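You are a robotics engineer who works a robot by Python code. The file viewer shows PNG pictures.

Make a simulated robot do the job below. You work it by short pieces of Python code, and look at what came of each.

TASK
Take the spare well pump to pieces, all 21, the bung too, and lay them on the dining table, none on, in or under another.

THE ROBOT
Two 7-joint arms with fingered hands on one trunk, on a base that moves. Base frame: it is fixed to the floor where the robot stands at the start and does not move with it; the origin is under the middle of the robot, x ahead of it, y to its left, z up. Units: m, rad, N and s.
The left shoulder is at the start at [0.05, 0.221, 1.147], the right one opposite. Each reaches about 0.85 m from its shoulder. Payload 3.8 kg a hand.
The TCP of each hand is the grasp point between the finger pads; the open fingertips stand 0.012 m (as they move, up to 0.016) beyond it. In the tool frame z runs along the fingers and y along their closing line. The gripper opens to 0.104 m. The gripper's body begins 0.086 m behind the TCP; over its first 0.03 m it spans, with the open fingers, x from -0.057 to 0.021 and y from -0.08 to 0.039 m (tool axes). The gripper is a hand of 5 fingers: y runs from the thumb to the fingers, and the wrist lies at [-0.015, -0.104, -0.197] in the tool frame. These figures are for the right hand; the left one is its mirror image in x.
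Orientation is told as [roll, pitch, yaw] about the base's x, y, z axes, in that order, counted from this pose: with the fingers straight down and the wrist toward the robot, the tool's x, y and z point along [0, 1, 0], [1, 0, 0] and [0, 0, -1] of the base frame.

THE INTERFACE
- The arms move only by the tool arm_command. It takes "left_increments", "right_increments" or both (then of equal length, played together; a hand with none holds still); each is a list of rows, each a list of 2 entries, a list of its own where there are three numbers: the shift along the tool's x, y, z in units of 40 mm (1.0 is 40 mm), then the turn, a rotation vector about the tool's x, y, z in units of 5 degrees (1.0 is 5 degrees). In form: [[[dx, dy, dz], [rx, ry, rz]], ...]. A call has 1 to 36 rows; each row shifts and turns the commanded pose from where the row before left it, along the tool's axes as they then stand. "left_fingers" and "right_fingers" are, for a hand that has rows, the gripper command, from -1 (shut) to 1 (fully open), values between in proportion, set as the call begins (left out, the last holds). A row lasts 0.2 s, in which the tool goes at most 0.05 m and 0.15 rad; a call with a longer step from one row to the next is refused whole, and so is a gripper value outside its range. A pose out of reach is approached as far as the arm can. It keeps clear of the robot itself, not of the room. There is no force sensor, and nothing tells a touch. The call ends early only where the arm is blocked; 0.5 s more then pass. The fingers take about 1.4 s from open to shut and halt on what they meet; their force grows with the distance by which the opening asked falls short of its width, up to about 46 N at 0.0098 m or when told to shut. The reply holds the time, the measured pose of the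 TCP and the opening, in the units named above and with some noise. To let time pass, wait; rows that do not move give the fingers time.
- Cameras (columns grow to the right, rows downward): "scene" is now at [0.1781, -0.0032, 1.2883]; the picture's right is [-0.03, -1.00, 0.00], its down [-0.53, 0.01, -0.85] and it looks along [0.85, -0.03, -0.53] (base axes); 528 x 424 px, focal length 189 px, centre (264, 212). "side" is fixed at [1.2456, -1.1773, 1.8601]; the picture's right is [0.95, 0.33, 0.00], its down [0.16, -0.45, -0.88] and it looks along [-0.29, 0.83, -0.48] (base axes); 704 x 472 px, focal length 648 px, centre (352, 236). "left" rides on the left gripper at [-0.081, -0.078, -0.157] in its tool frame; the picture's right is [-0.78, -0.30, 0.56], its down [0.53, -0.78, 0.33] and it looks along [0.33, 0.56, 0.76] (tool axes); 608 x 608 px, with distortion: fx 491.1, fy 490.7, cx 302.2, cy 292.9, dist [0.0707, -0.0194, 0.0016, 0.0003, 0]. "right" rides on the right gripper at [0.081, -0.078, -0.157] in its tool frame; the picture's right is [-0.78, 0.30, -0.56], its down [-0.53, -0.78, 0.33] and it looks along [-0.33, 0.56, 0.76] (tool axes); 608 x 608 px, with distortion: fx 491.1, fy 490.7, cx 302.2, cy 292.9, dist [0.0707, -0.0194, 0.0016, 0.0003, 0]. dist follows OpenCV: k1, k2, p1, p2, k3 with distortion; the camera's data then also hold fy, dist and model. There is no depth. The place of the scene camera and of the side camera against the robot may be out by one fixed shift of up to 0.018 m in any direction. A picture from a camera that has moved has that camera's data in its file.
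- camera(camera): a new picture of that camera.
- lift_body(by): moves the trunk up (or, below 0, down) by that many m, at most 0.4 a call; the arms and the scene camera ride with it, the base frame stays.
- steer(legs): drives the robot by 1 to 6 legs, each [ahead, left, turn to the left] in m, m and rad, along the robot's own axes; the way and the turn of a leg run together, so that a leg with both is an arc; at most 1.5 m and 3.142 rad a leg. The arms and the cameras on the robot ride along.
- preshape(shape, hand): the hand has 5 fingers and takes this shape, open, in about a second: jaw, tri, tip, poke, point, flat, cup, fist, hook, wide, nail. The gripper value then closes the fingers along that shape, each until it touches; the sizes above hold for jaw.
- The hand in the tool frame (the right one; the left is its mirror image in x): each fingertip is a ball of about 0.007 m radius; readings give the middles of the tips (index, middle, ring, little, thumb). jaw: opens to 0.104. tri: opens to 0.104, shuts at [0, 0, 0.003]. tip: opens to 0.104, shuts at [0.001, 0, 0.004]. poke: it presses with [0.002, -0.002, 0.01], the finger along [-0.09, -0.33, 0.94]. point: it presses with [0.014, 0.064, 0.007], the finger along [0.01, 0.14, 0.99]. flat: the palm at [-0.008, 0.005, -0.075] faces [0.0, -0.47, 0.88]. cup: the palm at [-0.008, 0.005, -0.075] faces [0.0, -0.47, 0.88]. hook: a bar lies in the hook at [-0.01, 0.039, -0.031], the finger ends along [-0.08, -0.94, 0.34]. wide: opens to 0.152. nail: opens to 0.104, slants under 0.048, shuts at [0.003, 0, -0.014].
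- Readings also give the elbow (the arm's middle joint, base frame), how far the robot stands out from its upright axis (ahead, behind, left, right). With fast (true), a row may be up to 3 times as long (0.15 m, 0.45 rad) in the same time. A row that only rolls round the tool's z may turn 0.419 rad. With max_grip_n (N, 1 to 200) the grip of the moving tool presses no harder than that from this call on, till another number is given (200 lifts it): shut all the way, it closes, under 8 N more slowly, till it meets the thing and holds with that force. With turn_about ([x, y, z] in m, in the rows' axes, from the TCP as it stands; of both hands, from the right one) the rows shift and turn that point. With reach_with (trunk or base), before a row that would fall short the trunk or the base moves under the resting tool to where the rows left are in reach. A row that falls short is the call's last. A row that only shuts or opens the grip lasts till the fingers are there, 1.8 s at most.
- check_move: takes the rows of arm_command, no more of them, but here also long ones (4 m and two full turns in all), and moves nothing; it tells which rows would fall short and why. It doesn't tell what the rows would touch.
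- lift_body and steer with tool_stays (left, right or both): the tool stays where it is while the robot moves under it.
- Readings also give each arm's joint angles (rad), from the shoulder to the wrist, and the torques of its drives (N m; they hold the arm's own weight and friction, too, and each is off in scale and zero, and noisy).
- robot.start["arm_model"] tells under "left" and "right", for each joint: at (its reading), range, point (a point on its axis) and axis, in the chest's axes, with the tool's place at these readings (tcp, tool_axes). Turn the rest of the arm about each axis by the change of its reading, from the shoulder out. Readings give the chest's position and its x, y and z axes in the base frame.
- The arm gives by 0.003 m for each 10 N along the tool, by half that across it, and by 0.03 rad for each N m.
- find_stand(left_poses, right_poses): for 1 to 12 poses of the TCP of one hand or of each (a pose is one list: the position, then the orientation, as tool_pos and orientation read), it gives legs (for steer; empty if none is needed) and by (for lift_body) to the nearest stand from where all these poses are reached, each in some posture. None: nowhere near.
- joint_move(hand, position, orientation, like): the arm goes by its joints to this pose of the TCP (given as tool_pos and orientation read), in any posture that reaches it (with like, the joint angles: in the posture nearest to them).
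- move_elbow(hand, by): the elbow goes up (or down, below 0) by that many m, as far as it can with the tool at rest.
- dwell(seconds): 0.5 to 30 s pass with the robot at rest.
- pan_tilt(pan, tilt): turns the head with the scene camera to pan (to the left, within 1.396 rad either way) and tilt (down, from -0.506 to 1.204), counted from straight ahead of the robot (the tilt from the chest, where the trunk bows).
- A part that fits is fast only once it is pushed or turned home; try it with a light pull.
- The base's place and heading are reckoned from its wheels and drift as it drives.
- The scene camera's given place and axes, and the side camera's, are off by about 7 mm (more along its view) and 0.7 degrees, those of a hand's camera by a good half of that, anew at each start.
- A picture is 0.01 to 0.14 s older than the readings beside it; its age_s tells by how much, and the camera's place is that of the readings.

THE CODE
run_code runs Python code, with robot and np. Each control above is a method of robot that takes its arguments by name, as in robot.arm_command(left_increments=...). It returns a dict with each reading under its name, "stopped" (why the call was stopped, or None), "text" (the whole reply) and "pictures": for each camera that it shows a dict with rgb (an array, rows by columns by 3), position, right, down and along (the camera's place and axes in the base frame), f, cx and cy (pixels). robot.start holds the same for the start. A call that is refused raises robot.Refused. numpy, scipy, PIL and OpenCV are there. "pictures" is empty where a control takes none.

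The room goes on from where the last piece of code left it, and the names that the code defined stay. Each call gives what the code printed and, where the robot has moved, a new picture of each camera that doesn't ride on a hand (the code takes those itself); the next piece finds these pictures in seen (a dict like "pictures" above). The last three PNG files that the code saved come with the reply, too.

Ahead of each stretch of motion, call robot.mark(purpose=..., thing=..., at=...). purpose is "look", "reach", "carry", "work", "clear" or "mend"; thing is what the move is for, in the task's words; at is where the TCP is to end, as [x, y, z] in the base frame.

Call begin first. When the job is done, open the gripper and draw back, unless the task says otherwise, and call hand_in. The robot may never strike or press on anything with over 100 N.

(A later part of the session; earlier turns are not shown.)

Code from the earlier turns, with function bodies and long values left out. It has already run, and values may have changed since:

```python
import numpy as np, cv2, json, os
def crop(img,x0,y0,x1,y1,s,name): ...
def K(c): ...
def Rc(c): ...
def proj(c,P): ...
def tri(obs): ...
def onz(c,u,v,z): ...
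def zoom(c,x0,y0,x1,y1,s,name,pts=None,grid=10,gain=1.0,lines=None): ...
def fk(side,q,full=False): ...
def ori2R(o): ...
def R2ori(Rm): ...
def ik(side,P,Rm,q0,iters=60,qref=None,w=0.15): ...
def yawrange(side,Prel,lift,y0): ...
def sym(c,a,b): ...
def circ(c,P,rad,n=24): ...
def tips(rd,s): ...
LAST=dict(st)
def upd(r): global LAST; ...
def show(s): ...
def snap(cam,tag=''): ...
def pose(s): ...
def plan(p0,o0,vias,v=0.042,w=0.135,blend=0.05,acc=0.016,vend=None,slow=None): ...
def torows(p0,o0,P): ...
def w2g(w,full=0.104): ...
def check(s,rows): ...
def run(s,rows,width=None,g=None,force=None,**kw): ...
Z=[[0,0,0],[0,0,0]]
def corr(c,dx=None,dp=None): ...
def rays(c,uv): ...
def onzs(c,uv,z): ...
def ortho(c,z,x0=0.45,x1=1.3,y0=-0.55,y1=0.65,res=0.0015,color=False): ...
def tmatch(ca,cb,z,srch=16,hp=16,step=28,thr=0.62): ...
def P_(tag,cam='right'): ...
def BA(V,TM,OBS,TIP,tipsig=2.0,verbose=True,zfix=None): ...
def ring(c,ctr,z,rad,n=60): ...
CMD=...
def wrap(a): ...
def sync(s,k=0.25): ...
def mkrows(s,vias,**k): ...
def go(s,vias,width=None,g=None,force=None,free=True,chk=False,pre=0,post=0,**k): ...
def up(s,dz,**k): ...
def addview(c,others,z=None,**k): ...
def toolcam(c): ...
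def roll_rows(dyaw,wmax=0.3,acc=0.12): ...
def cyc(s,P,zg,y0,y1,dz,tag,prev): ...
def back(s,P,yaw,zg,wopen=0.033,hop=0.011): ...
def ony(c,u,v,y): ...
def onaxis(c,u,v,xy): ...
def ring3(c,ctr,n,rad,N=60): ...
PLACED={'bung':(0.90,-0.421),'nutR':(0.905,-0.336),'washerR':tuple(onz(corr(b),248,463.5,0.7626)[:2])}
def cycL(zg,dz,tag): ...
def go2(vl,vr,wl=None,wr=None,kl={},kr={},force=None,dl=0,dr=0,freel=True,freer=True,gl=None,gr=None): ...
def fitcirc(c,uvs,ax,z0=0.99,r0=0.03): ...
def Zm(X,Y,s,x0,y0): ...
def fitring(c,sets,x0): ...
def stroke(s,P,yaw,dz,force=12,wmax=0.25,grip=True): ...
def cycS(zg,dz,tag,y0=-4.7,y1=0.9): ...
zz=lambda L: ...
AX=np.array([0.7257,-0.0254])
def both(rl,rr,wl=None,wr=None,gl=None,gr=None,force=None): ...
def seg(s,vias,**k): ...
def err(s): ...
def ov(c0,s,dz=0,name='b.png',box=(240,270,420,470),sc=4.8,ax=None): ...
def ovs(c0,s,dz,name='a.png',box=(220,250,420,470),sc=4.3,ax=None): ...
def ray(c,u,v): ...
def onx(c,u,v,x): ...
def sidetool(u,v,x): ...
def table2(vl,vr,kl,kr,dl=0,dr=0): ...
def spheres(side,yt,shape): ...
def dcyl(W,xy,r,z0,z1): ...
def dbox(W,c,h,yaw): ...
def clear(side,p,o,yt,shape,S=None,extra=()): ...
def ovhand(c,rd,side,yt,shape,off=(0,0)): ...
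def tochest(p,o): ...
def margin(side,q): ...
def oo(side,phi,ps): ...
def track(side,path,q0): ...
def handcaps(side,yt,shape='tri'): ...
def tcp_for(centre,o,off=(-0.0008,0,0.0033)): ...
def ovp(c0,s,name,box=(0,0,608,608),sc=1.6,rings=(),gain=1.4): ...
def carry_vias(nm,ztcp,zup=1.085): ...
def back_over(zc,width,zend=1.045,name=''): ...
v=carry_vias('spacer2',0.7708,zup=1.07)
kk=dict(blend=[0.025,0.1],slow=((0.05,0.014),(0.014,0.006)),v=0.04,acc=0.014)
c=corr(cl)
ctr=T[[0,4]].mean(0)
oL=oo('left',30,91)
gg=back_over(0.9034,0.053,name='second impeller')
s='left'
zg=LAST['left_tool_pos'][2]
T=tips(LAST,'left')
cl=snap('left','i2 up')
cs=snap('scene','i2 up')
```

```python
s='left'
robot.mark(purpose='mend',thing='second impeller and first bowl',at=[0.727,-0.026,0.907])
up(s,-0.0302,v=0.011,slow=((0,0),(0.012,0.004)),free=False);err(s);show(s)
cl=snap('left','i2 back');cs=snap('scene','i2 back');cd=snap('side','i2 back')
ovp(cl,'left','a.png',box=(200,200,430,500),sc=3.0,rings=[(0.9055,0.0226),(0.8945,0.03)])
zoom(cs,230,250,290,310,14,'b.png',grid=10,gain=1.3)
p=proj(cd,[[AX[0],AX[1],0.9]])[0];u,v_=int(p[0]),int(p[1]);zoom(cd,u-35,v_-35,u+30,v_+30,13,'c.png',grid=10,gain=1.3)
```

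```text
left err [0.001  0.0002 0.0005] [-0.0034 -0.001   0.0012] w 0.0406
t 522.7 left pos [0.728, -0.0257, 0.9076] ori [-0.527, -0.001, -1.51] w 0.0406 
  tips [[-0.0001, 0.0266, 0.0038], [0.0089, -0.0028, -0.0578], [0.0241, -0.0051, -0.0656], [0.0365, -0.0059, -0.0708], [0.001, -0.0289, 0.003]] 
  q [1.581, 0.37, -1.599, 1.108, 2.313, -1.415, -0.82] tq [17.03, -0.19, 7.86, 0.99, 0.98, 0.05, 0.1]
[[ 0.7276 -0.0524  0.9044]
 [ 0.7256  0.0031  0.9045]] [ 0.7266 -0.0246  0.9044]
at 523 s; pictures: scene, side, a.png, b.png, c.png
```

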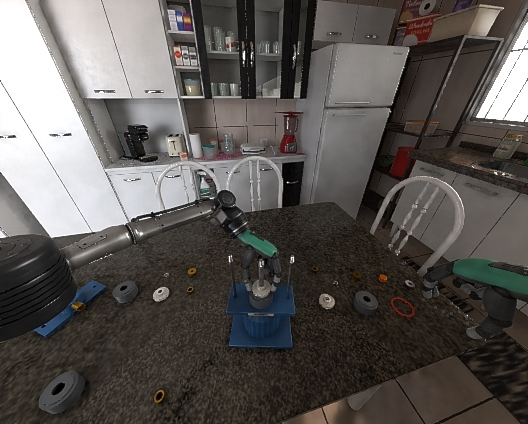

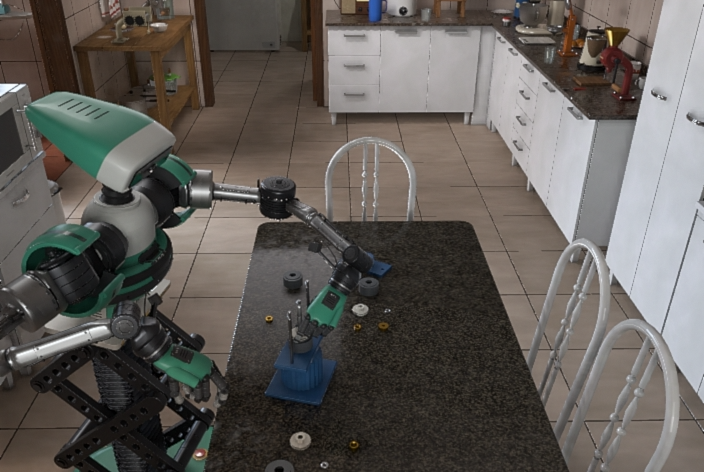

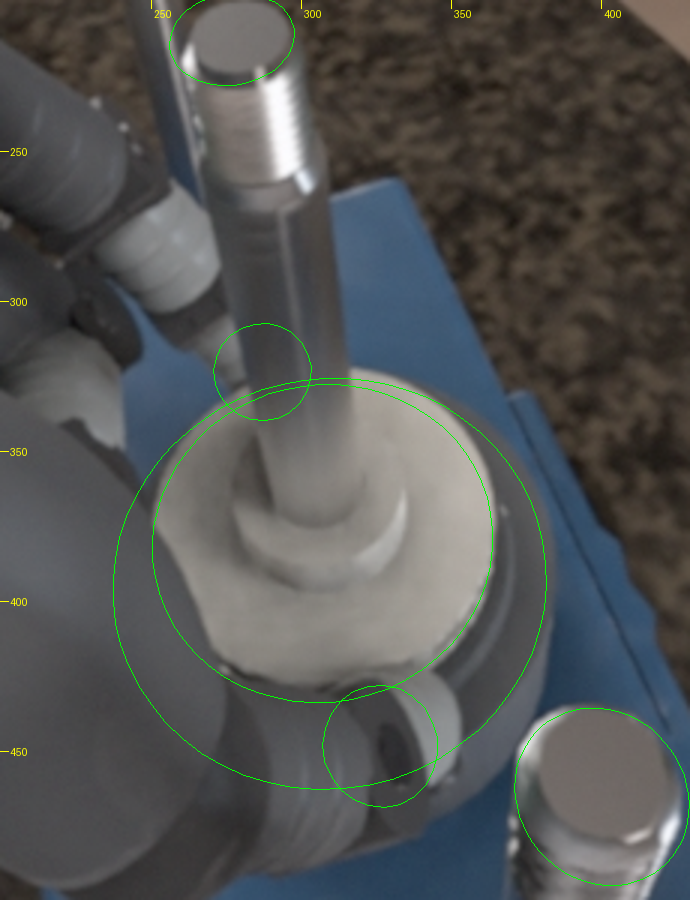

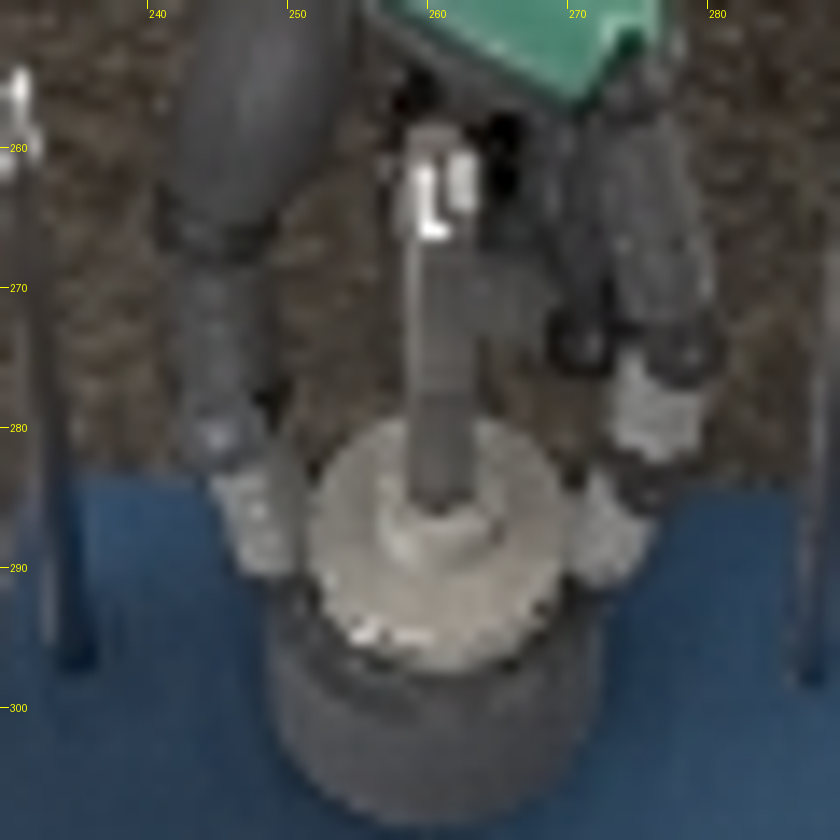

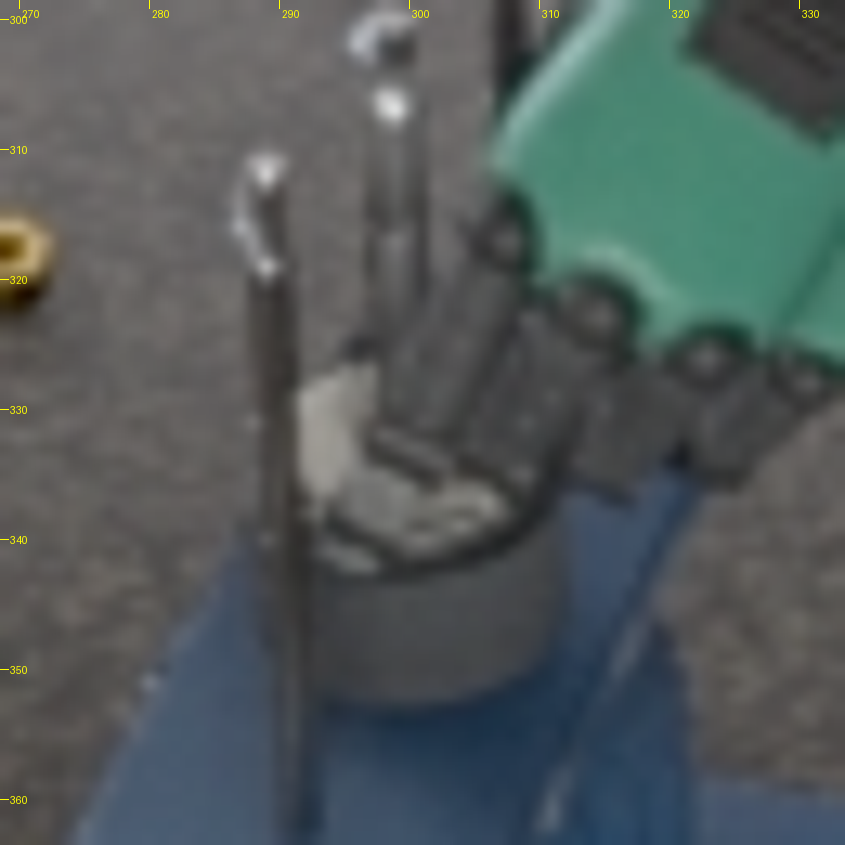

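```python
s='left'
robot.mark(purpose='mend',thing='second impeller',at=[0.727,-0.026,0.9088])
go(s,[(CMD[s][0]+[-0.0002,0,0.0018],None)],width=0.05,force=20,pre=2,post=1,free=False);err(s);show(s)
upd(robot.arm_command(left_increments=[Z]*5,left_fingers=-1,max_grip_n=8));err(s);show(s)
zg=LAST['left_tool_pos'][2]
T=tips(LAST,'left');print(T[[0,4]],np.linalg.norm(T[0]-T[4])-0.014)
assert 0.034<np.linalg.norm(T[0]-T[4])-0.014<0.046
robot.mark(purpose='carry',thing='second impeller',at=[0.632,0.351,0.772])
up(s,0.012,v=0.005,free=False);err(s);show(s)
cl=snap('left','i2 up2');cs=snap('scene','i2 up2')
ovp(cl,'left','a.png',box=(200,200,430,500),sc=3.0,rings=[(0.9055+LAST['left_tool_pos'][2]-zg,0.0226)])
zoom(cs,230,240,290,315,12,'b.png',grid=10,gain=1.3)
```

```text
left err [-0.0005  0.0001 -0.0008] [-0.0034 -0.001   0.0012] w 0.0506
t 524.4 left pos [0.7263, -0.0258, 0.9081] ori [-0.527, -0.001, -1.51] w 0.0506 
  tips [[-0.0004, 0.0316, 0.0043], [0.0086, -0.0049, -0.0466], [0.0249, -0.0072, -0.055], [0.0368, -0.0081, -0.062], [0.001, -0.0329, 0.0027]] 
  q [1.583, 0.374, -1.597, 1.117, 2.313, -1.414, -0.815] tq [18.06, -1.08, 7.91, 0.43, 0.93, -0.09, 0.06]
left err [-0.0004  0.     -0.0005] [-0.0034 -0.001   0.0012] w 0.0402
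t 526.2 left pos [0.7264, -0.0259, 0.9084] ori [-0.527, -0.001, -1.51] w 0.0402 
  tips [[-0.0004, 0.0257, 0.0031], [0.0092, -0.0041, -0.056], [0.0241, -0.0071, -0.0625], [0.0358, -0.0064, -0.0685], [-0.0007, -0.0275, 0.003]] 
  q [1.583, 0.374, -1.597, 1.117, 2.313, -1.414, -0.815] tq [17.21, -0.57, 7.97, 0.99, 0.96, 0.03, 0.1]
[[ 0.7261 -0.0517  0.9059]
 [ 0.7226  0.0014  0.9061]] 0.03920093984132238
left err [-0.0005 -0.0002 -0.0008] [-0.0034 -0.001   0.0012] w 0.0402
t 527.2 left pos [0.7263, -0.0261, 0.9201] ori [-0.527, -0.001, -1.51] w 0.0402 
  tips [[-0.0004, 0.0257, 0.0031], [0.0093, -0.0025, -0.0587], [0.0249, -0.0047, -0.0659], [0.037, -0.006, -0.0707], [-0.0007, -0.0275, 0.003]] 
  q [1.599, 0.379, -1.585, 1.126, 2.314, -1.428, -0.796] tq [17.63, -0.57, 8.47, 0.72, 1.03, 0.01, 0.11]
[[ 0.726  -0.0519  0.9176]
 [ 0.7225  0.0012  0.9178]] [ 0.7242 -0.0253  0.9177]
at 527 s; pictures: scene, side, a.png, b.png
```

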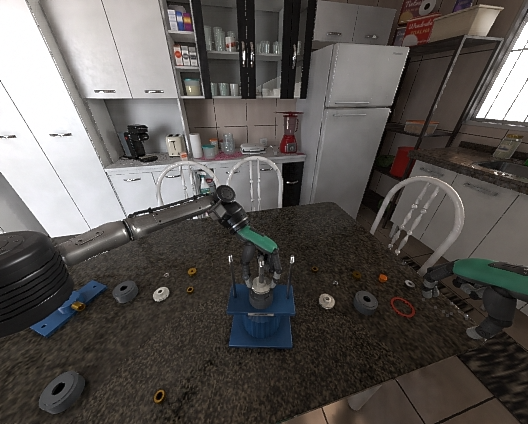

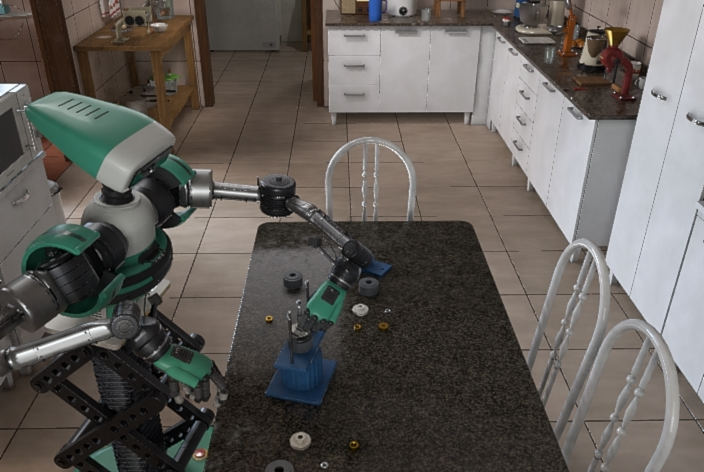

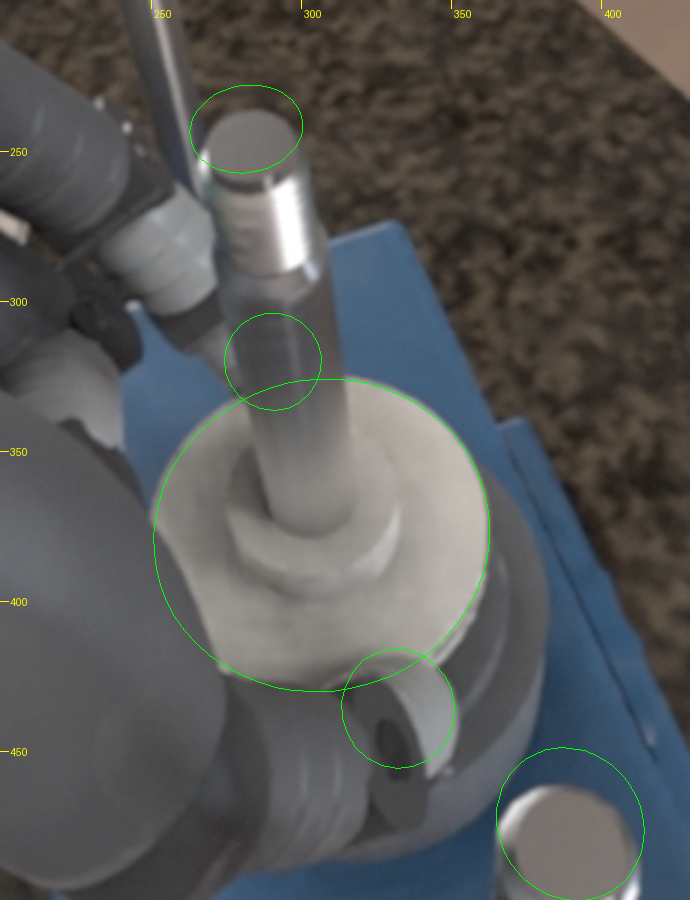

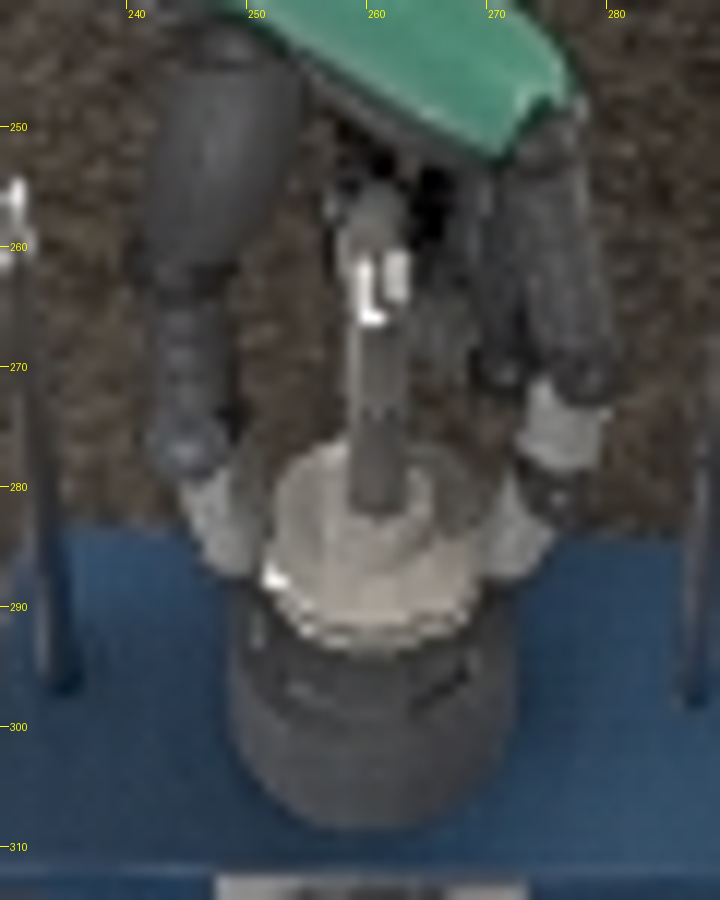

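```python
s='left'
up(s,0.088,v=0.016,free=False);err(s);show(s)
cl=snap('left','i2 up3');cs=snap('scene','i2 up3')
ovp(cl,'left','a.png',box=(200,200,430,500),sc=3.0,rings=[(0.9055+LAST['left_tool_pos'][2]-zg,0.0226)])
zoom(cs,230,220,290,315,10,'b.png',grid=10,gain=1.3)
```

```text
left err [-0.0004 -0.0007  0.001 ] [-0.0034 -0.001   0.0012] w 0.0402
t 529.0 left pos [0.7264, -0.0266, 1.0099] ori [-0.527, -0.001, -1.51] w 0.0402 
  tips [[-0.0004, 0.0257, 0.0031], [0.0093, -0.0025, -0.0587], [0.0249, -0.0047, -0.0659], [0.037, -0.006, -0.0707], [-0.0009, -0.028, 0.0032]] 
  q [1.751, 0.389, -1.557, 1.148, 2.395, -1.515, -0.691] tq [17.11, -1.04, 8.06, -0.07, 0.98, 0.04, 0.05]
[[ 0.7261 -0.0524  1.0074]
 [ 0.7223  0.0012  1.0076]] [ 0.7242 -0.0256  1.0075]
at 529 s; pictures: scene, side, a.png, b.png
```

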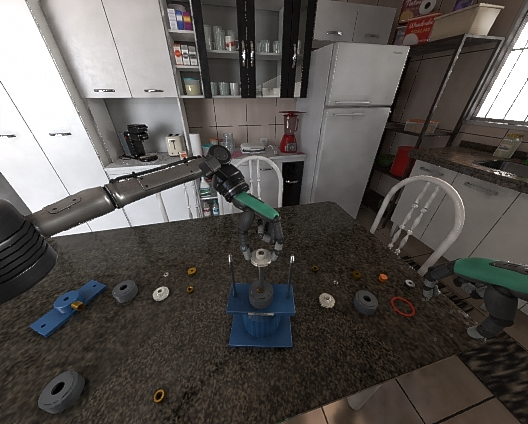

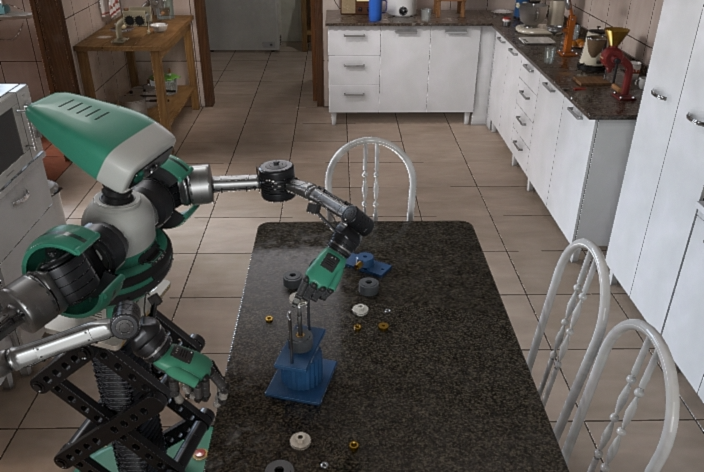

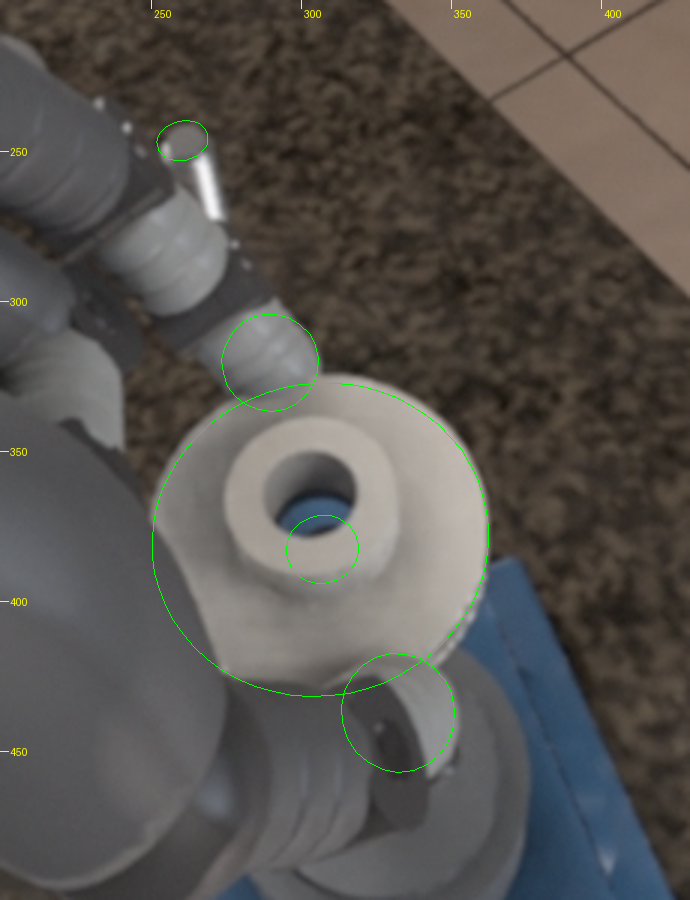

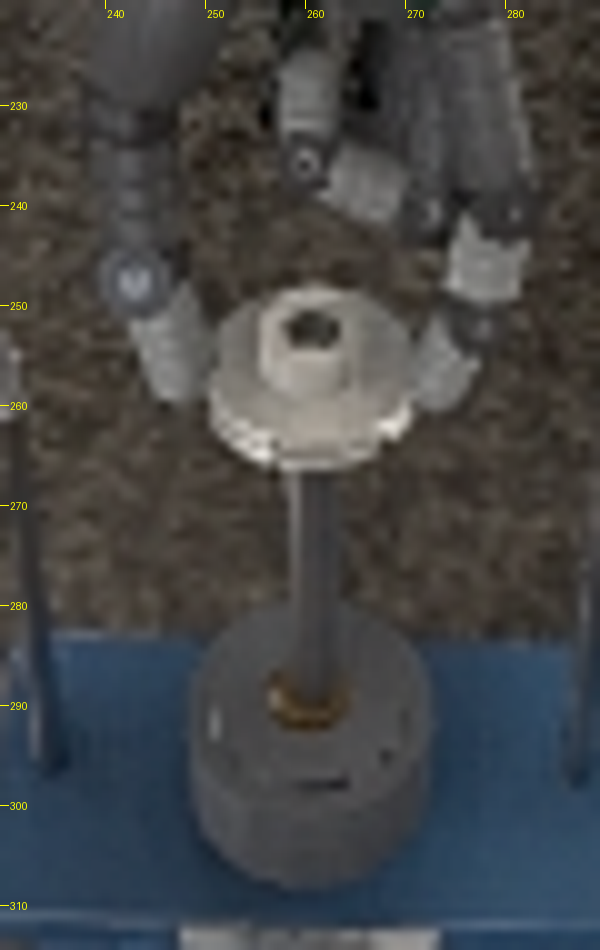

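```python
s='left';sync(s,0.3)
v=carry_vias('imp2',0.7712,zup=1.07);kk=dict(blend=[0.025,0.1],slow=((0.01,0.012),(0.014,0.006)),v=0.038,acc=0.012)
go(s,v,chk=True,**kk);err(s);show(s)
cl=snap('left','i2 table');cs=snap('scene','i2 table')
c=corr(cl);T=tips(LAST,'left');ctr=T[[0,4]].mean(0);print(ctr)
zoom(cl,200,230,430,500,3.0,'a.png',grid=50,gain=1.4,lines=[ring(c,ctr[:2],0.7683,0.0226)])
zoom(cs,30,270,200,424,5,'b.png',grid=20,gain=1.3)
```

```text
left err [0.0012 0.0011 0.0001] [-0.0018 -0.0013  0.    ] w 0.0402
t 533.6 left pos [0.6338, 0.3522, 0.7714] ori [-0.527, -0.002, -1.25] w 0.0402 
  tips [[-0.0004, 0.0257, 0.0031], [0.0093, -0.0025, -0.0587], [0.0249, -0.0047, -0.0659], [0.037, -0.006, -0.0707], [-0.0009, -0.028, 0.0032]] 
  q [1.328, 0.99, -1.667, 0.887, 2.363, -1.581, -1.466] tq [12.25, 3.0, 5.12, -0.2, 0.57, -0.34, 0.03]
[0.6314 0.3526 0.769 ]
at 534 s; pictures: scene, side, a.png, b.png
```

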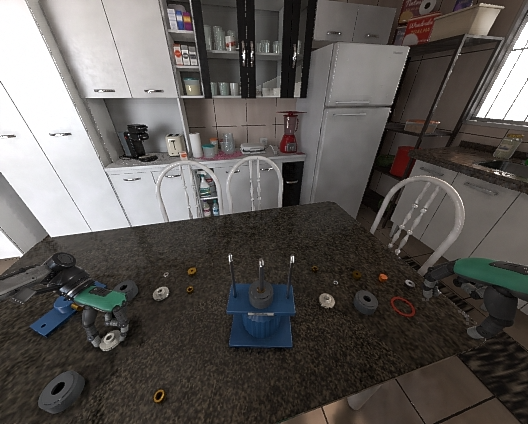

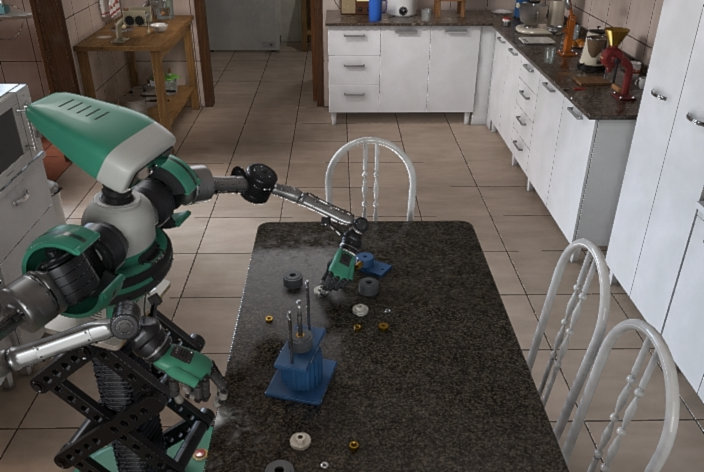

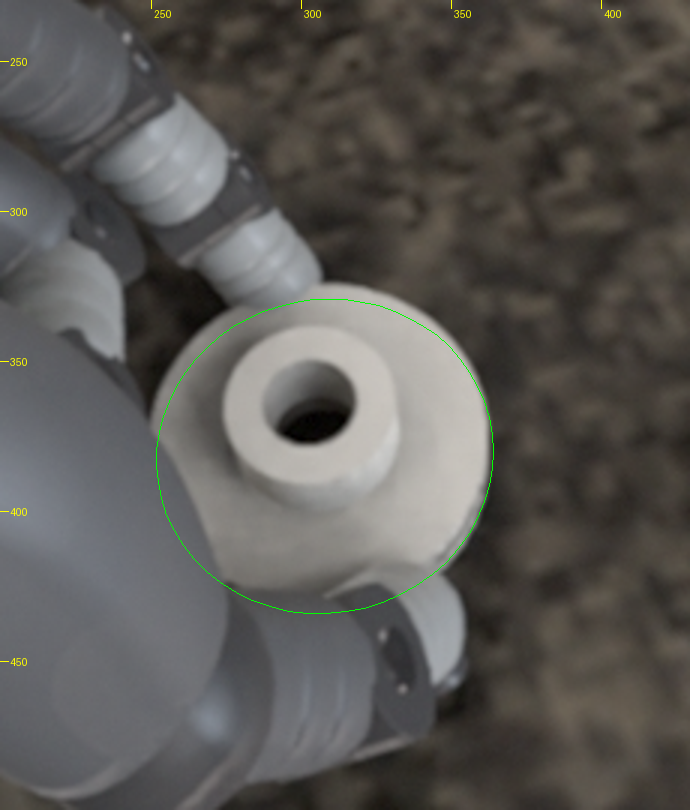

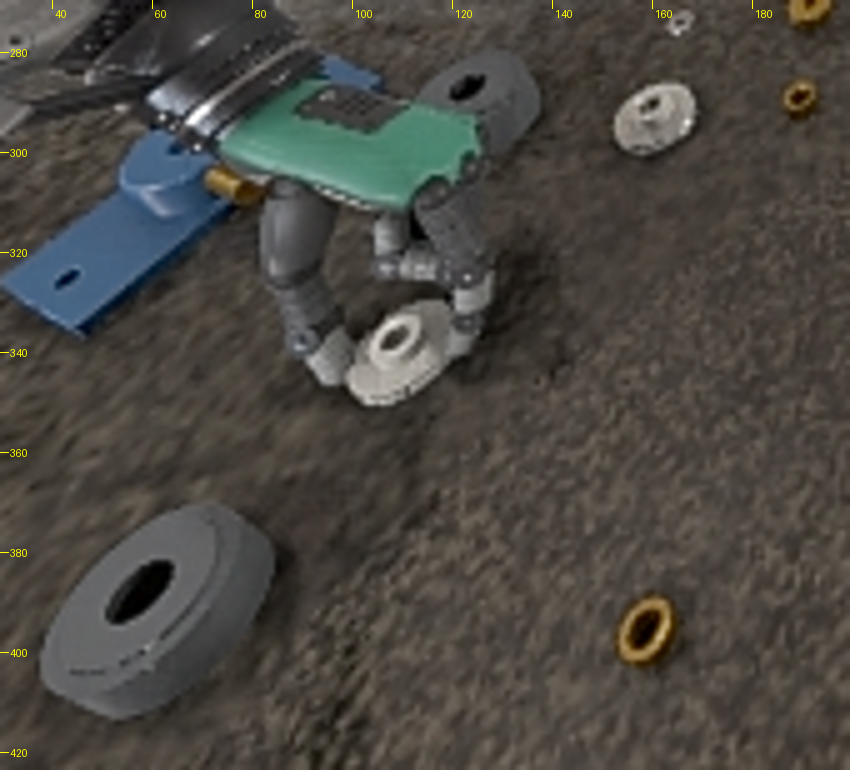

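```python
s='left';PLACED['impeller2']=(0.632,0.352)
gg=back_over(0.8885,0.070,name='first bowl');err(s);show(s)
sync(s,0.3)
print(clear('left',gg,oL,0.043,'tip'))
go(s,[(gg,oL)],v=0.022,slow=((0,0),(0.02,0.008)),free=False);err(s);show(s)
cl=snap('left','b1 pre');cs=snap('scene','b1 pre')
ovp(cl,'left','a.png',box=(150,150,500,550),sc=2.2,rings=[(0.8945,0.03),(0.8975,0.0245)])
zoom(cs,210,210,320,320,8,'b.png',grid=20,gain=1.3)
```

```text
left err [ 0.0005 -0.0003  0.0002] [-0.0011 -0.003   0.0009] w 0.0693
t 539.7 left pos [0.7276, -0.0263, 1.0452] ori [-0.525, -0.004, -1.51] w 0.0693 
  tips [[-0.0008, 0.0419, 0.0039], [0.0084, -0.0035, -0.0464], [0.0247, -0.007, -0.0558], [0.0357, -0.0083, -0.062], [0.0005, -0.0427, 0.0028]] 
  q [1.794, 0.38, -1.524, 1.127, 2.412, -1.562, -0.656] tq [17.37, -0.21, 7.91, 0.21, 0.85, 0.15, 0.07]
{'shaft': (0.01, 'mid1'), 'NL': (0.0081, 'th1'), 'NR': (0.0094, 'idx1'), 'flange': (0.0138, 'th2'), 'table': (0.1195, 'th2')}
left err [-0.0003  0.0007 -0.0001] [-0.0014 -0.004   0.0002] w 0.0693
t 542.1 left pos [0.7267, -0.0252, 0.8913] ori [-0.525, -0.004, -1.511] w 0.0693 
  tips [[-0.0008, 0.0419, 0.0039], [0.0084, -0.0035, -0.0464], [0.0247, -0.007, -0.0558], [0.0357, -0.0083, -0.062], [0.0005, -0.0427, 0.0028]] 
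  q [1.564, 0.361, -1.621, 1.091, 2.318, -1.396, -0.852] tq [16.7, -0.13, 7.45, 0.86, 0.84, 0.04, 0.09]
[[ 0.7266 -0.0672  0.8885]
 [ 0.7232  0.0174  0.8885]] [ 0.7249 -0.0249  0.8885]
at 542 s; pictures: scene, side, a.png, b.png
```

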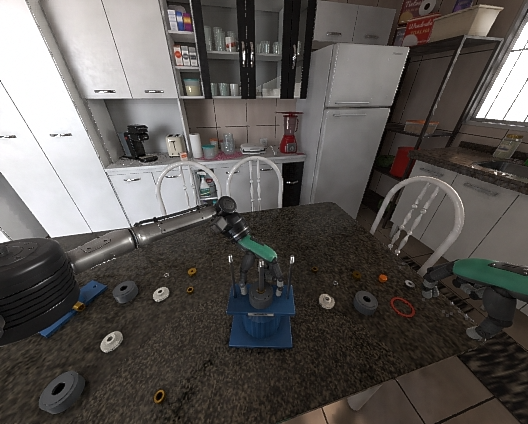

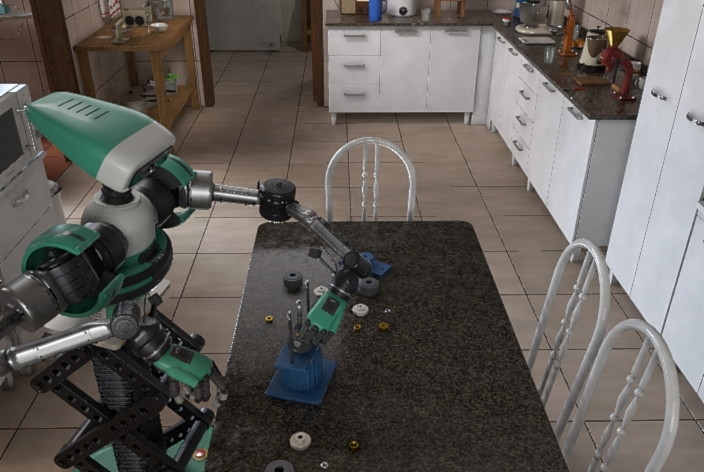

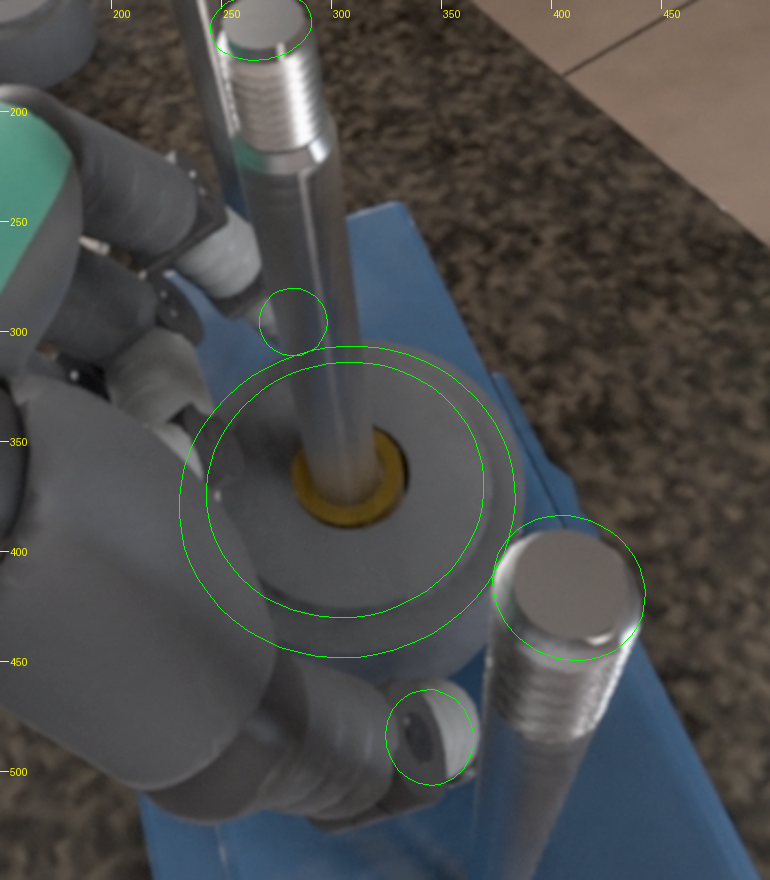

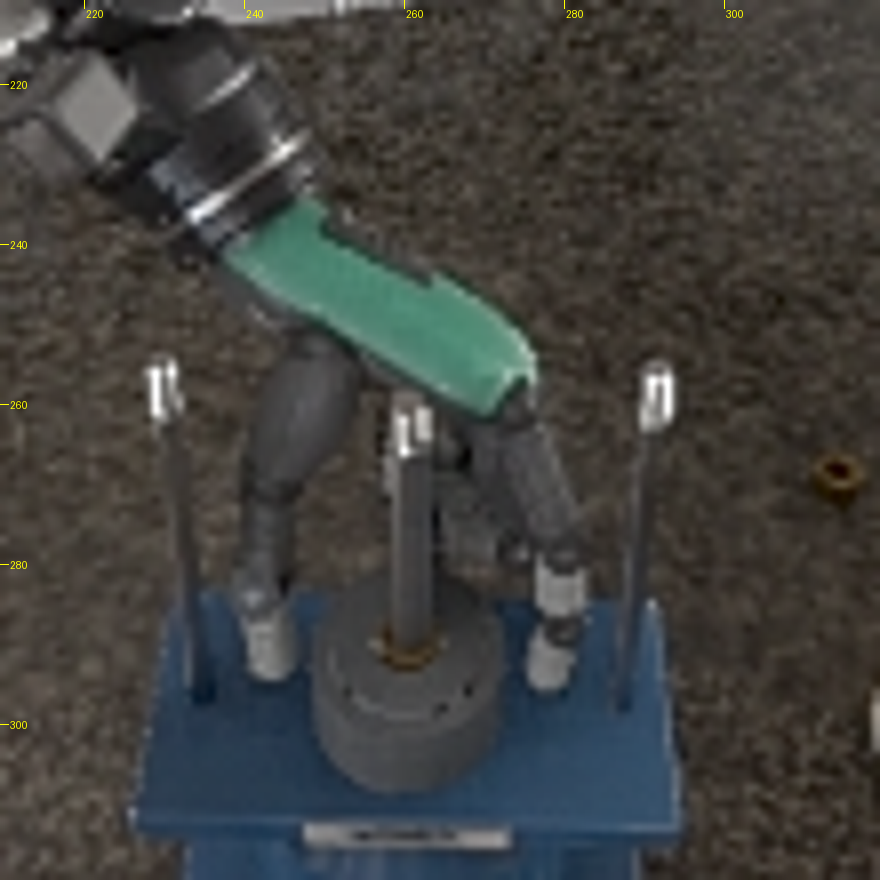

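```python
s='left';zg=LAST['left_tool_pos'][2]
robot.mark(purpose='carry',thing='first bowl',at=[0.532,0.263,0.787])
go(s,[(CMD[s][0]+[0,0,0.05],None)],g=-1,force=9,pre=5,v=0.012,slow=((0.01,0.005),(0,0)),free=False);err(s);show(s)
cl=snap('left','b1 up');cs=snap('scene','b1 up')
dz=LAST['left_tool_pos'][2]-zg
ovp(cl,'left','a.png',box=(150,150,500,550),sc=2.0,rings=[(0.8945+dz,0.03),(0.8975+dz,0.0245)])
zoom(cs,220,230,300,320,9,'b.png',grid=20,gain=1.3)
```

```text
left err [-0.0009  0.0008 -0.0002] [-0.0014 -0.003   0.0012] w 0.0536
t 545.6 left pos [0.7261, -0.0251, 0.9412] ori [-0.525, -0.003, -1.51] w 0.0536 
  tips [[0.0003, 0.0342, 0.0039], [0.0091, -0.0032, -0.0588], [0.0245, -0.0046, -0.0651], [0.0372, -0.0065, -0.0705], [-0.0004, -0.0344, 0.0033]] 
  q [1.627, 0.389, -1.567, 1.145, 2.323, -1.447, -0.77] tq [17.69, -0.34, 7.76, 0.23, 1.08, -0.05, 0.05]
[[ 0.7265 -0.0594  0.9378]
 [ 0.722   0.0091  0.9384]] [ 0.7243 -0.0251  0.9381]
at 546 s; pictures: scene, side, a.png, b.png
```

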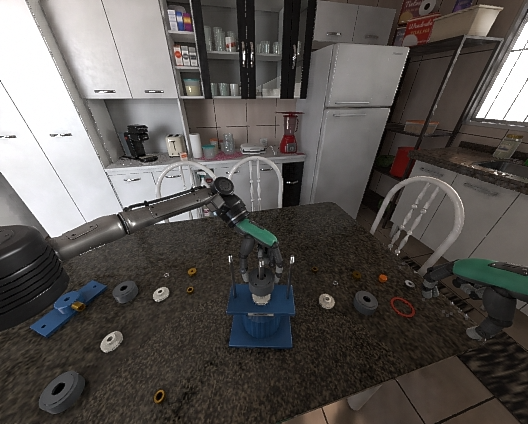

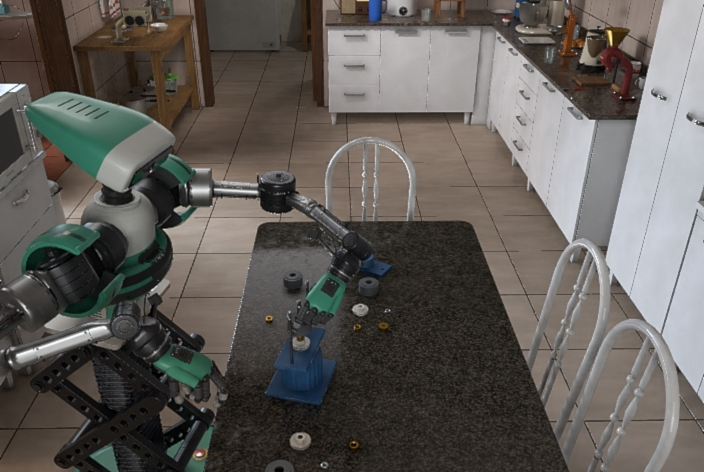

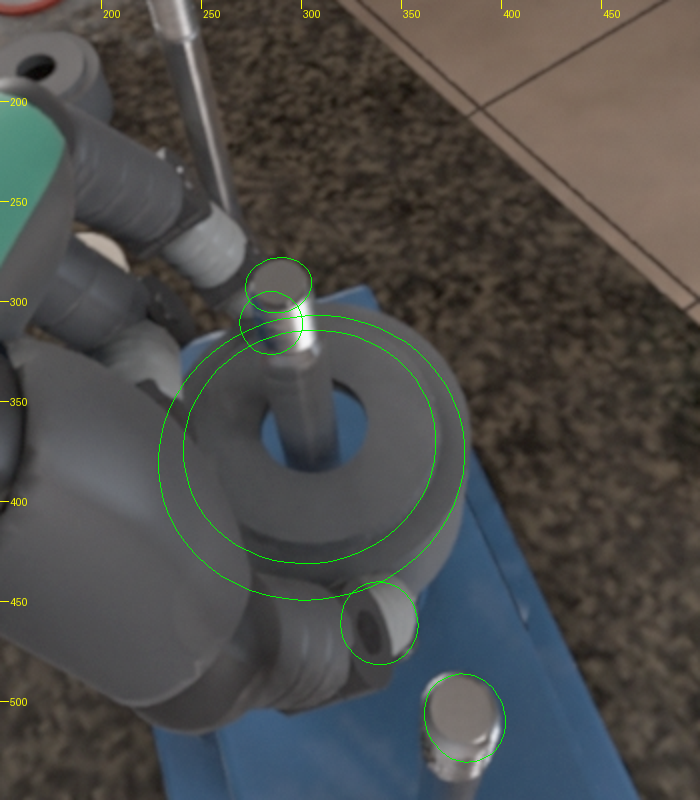

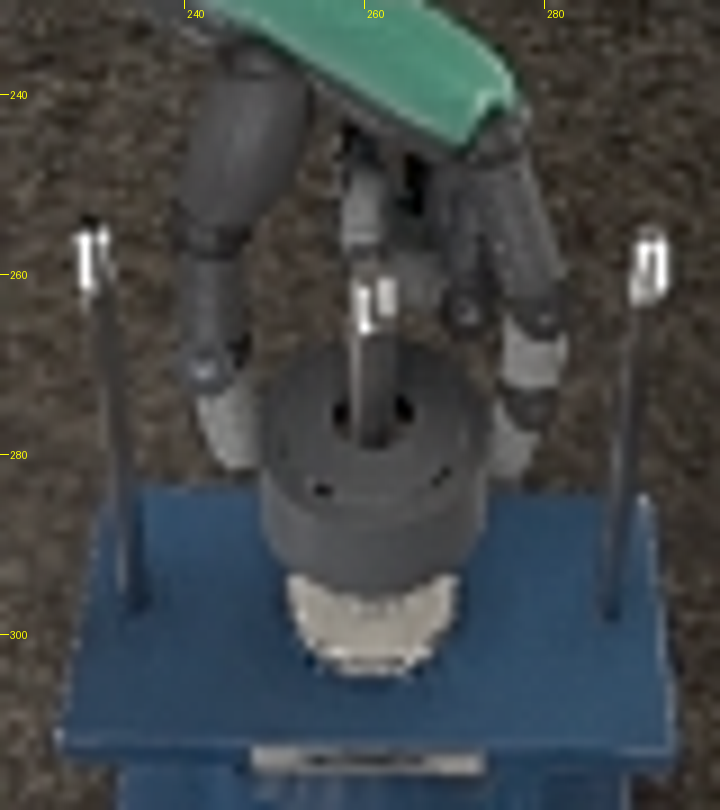

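```python
s='left';sync(s,0.3)
v=carry_vias('bowl1',0.7862);kk=dict(blend=[0.025,0.12],slow=((0.07,0.015),(0.014,0.006)),v=0.038,acc=0.012)
go(s,v,chk=True,**kk);err(s);show(s)
cl=snap('left','b1 table');cs=snap('scene','b1 table')
c=corr(cl);T=tips(LAST,'left');ctr=T[[0,4]].mean(0);print(ctr)
zoom(cl,150,200,500,550,2.0,'a.png',grid=50,gain=1.4,lines=[ring(c,ctr[:2],0.7903,0.03),ring(c,ctr[:2],0.7603,0.03)])
zoom(cs,30,290,200,424,5,'b.png',grid=20,gain=1.3)
zoom(cs,225,250,295,320,12,'c.png',grid=10,gain=1.3)
```

```text
left err [0.0005 0.0012 0.0003] [ 0.0015 -0.0016 -0.0068] w 0.0526
t 551.1 left pos [0.5329, 0.2645, 0.7866] ori [-0.522, -0.003, -1.209] w 0.0526 
  tips [[0.0003, 0.0342, 0.0039], [0.0091, -0.0032, -0.0588], [0.0253, -0.005, -0.0662], [0.0372, -0.0065, -0.0705], [-0.0016, -0.0346, 0.003]] 
  q [1.422, 1.407, -1.831, 1.695, 2.321, -1.218, -1.216] tq [8.94, 3.46, 7.25, 1.43, 0.85, -0.34, 0.03]
[0.5307 0.2639 0.7839]
at 551 s; pictures: scene, side, a.png, b.png, c.png
```

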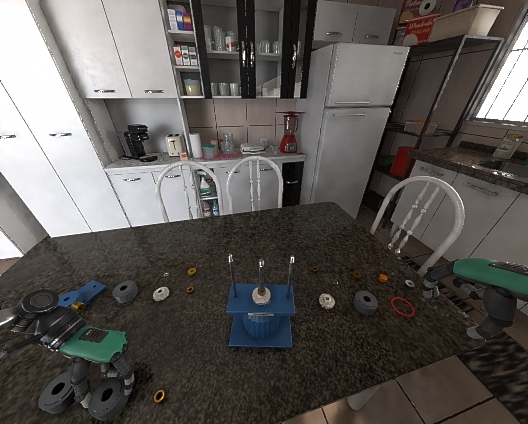

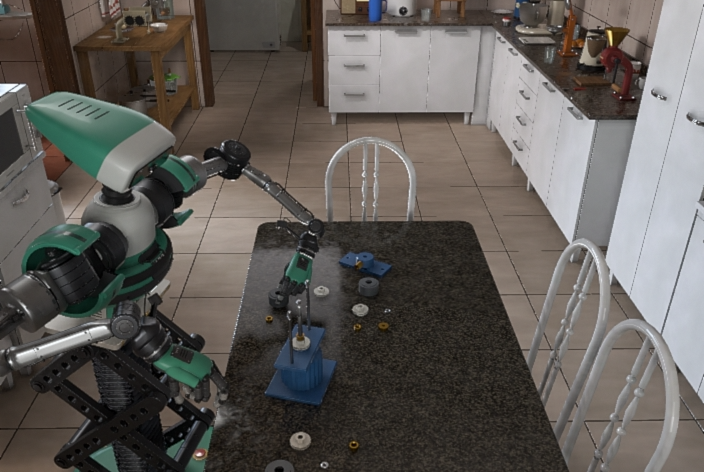

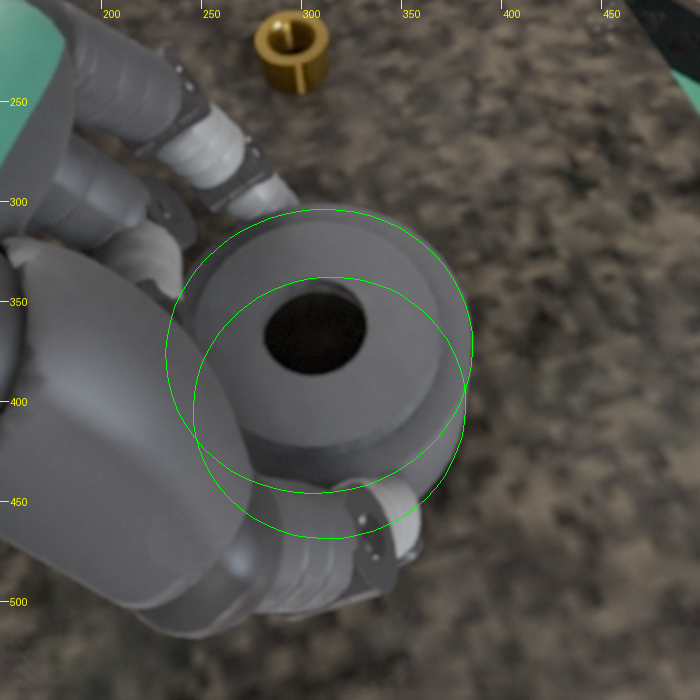

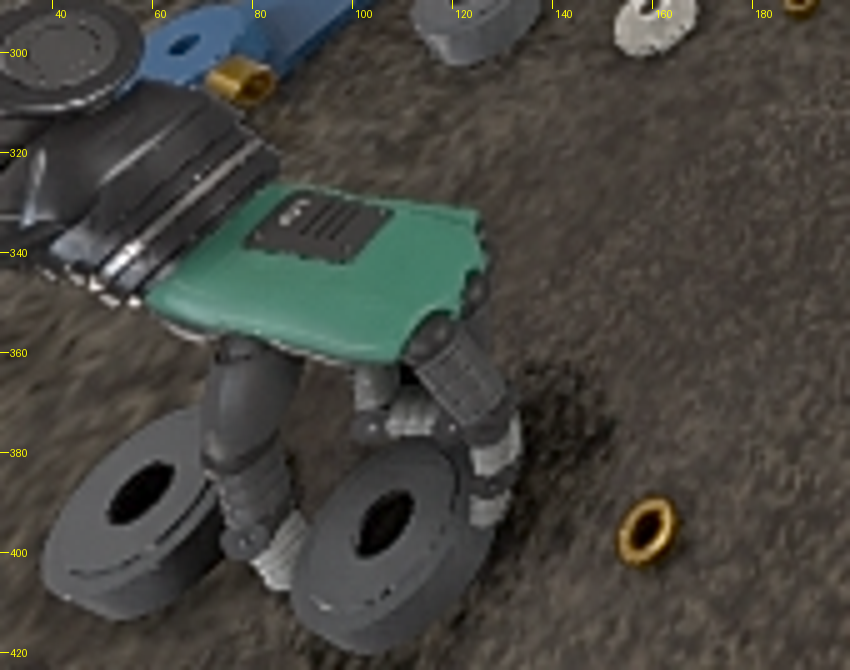

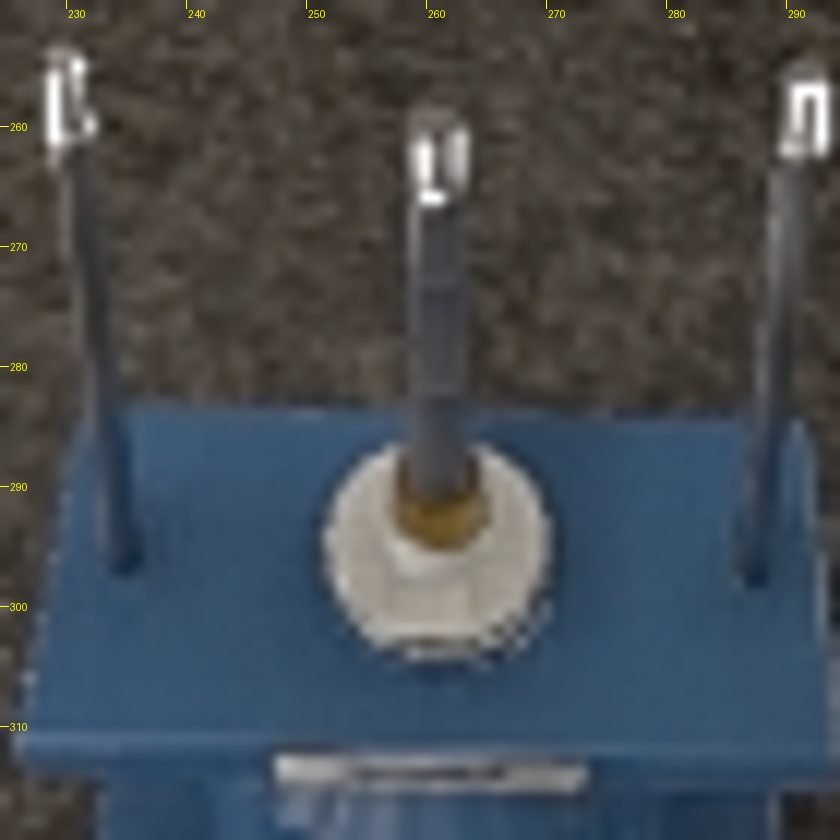

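```python
s='left';PLACED['bowl1']=(0.531,0.264)
AXL=np.array([0.7256,-0.0254])
gg=back_over(0.8914,0.070,name='first spacer');err(s)
sync(s,0.3)
go(s,[(gg,oL)],width=0.032,v=0.024,slow=((0,0),(0.02,0.008)),free=False);err(s);show(s)
cl=snap('left','s1 pre');cs=snap('scene','s1 pre')
ovp(cl,'left','a.png',box=(200,230,430,500),sc=3.2,rings=[(0.897,0.0095),(0.8755,0.0226)])
zoom(cs,230,255,290,315,13,'b.png',grid=10,gain=1.3)
```

```text
left err [ 0.0015 -0.0007 -0.0003] [-0.0011  0.      0.0002] w 0.0686
left err [0.0007 0.0012 0.0008] [-0.0014  0.      0.0002] w 0.032
t 559.1 left pos [0.728, -0.0247, 0.8951] ori [-0.525, 0.0, -1.511] w 0.032 
  tips [[-0.0012, 0.0233, 0.0041], [0.0092, -0.0039, -0.0473], [0.0255, -0.007, -0.0546], [0.0363, -0.0088, -0.062], [0.0005, -0.0245, 0.0028]] 
  q [1.574, 0.367, -1.62, 1.1, 2.318, -1.401, -0.841] tq [17.22, -0.96, 7.79, 0.43, 0.82, -0.08, 0.04]
[[ 0.7263 -0.0481  0.8922]
 [ 0.7256 -0.0003  0.8924]] [ 0.7259 -0.0242  0.8923]
at 559 s; pictures: scene, side, a.png, b.png
```

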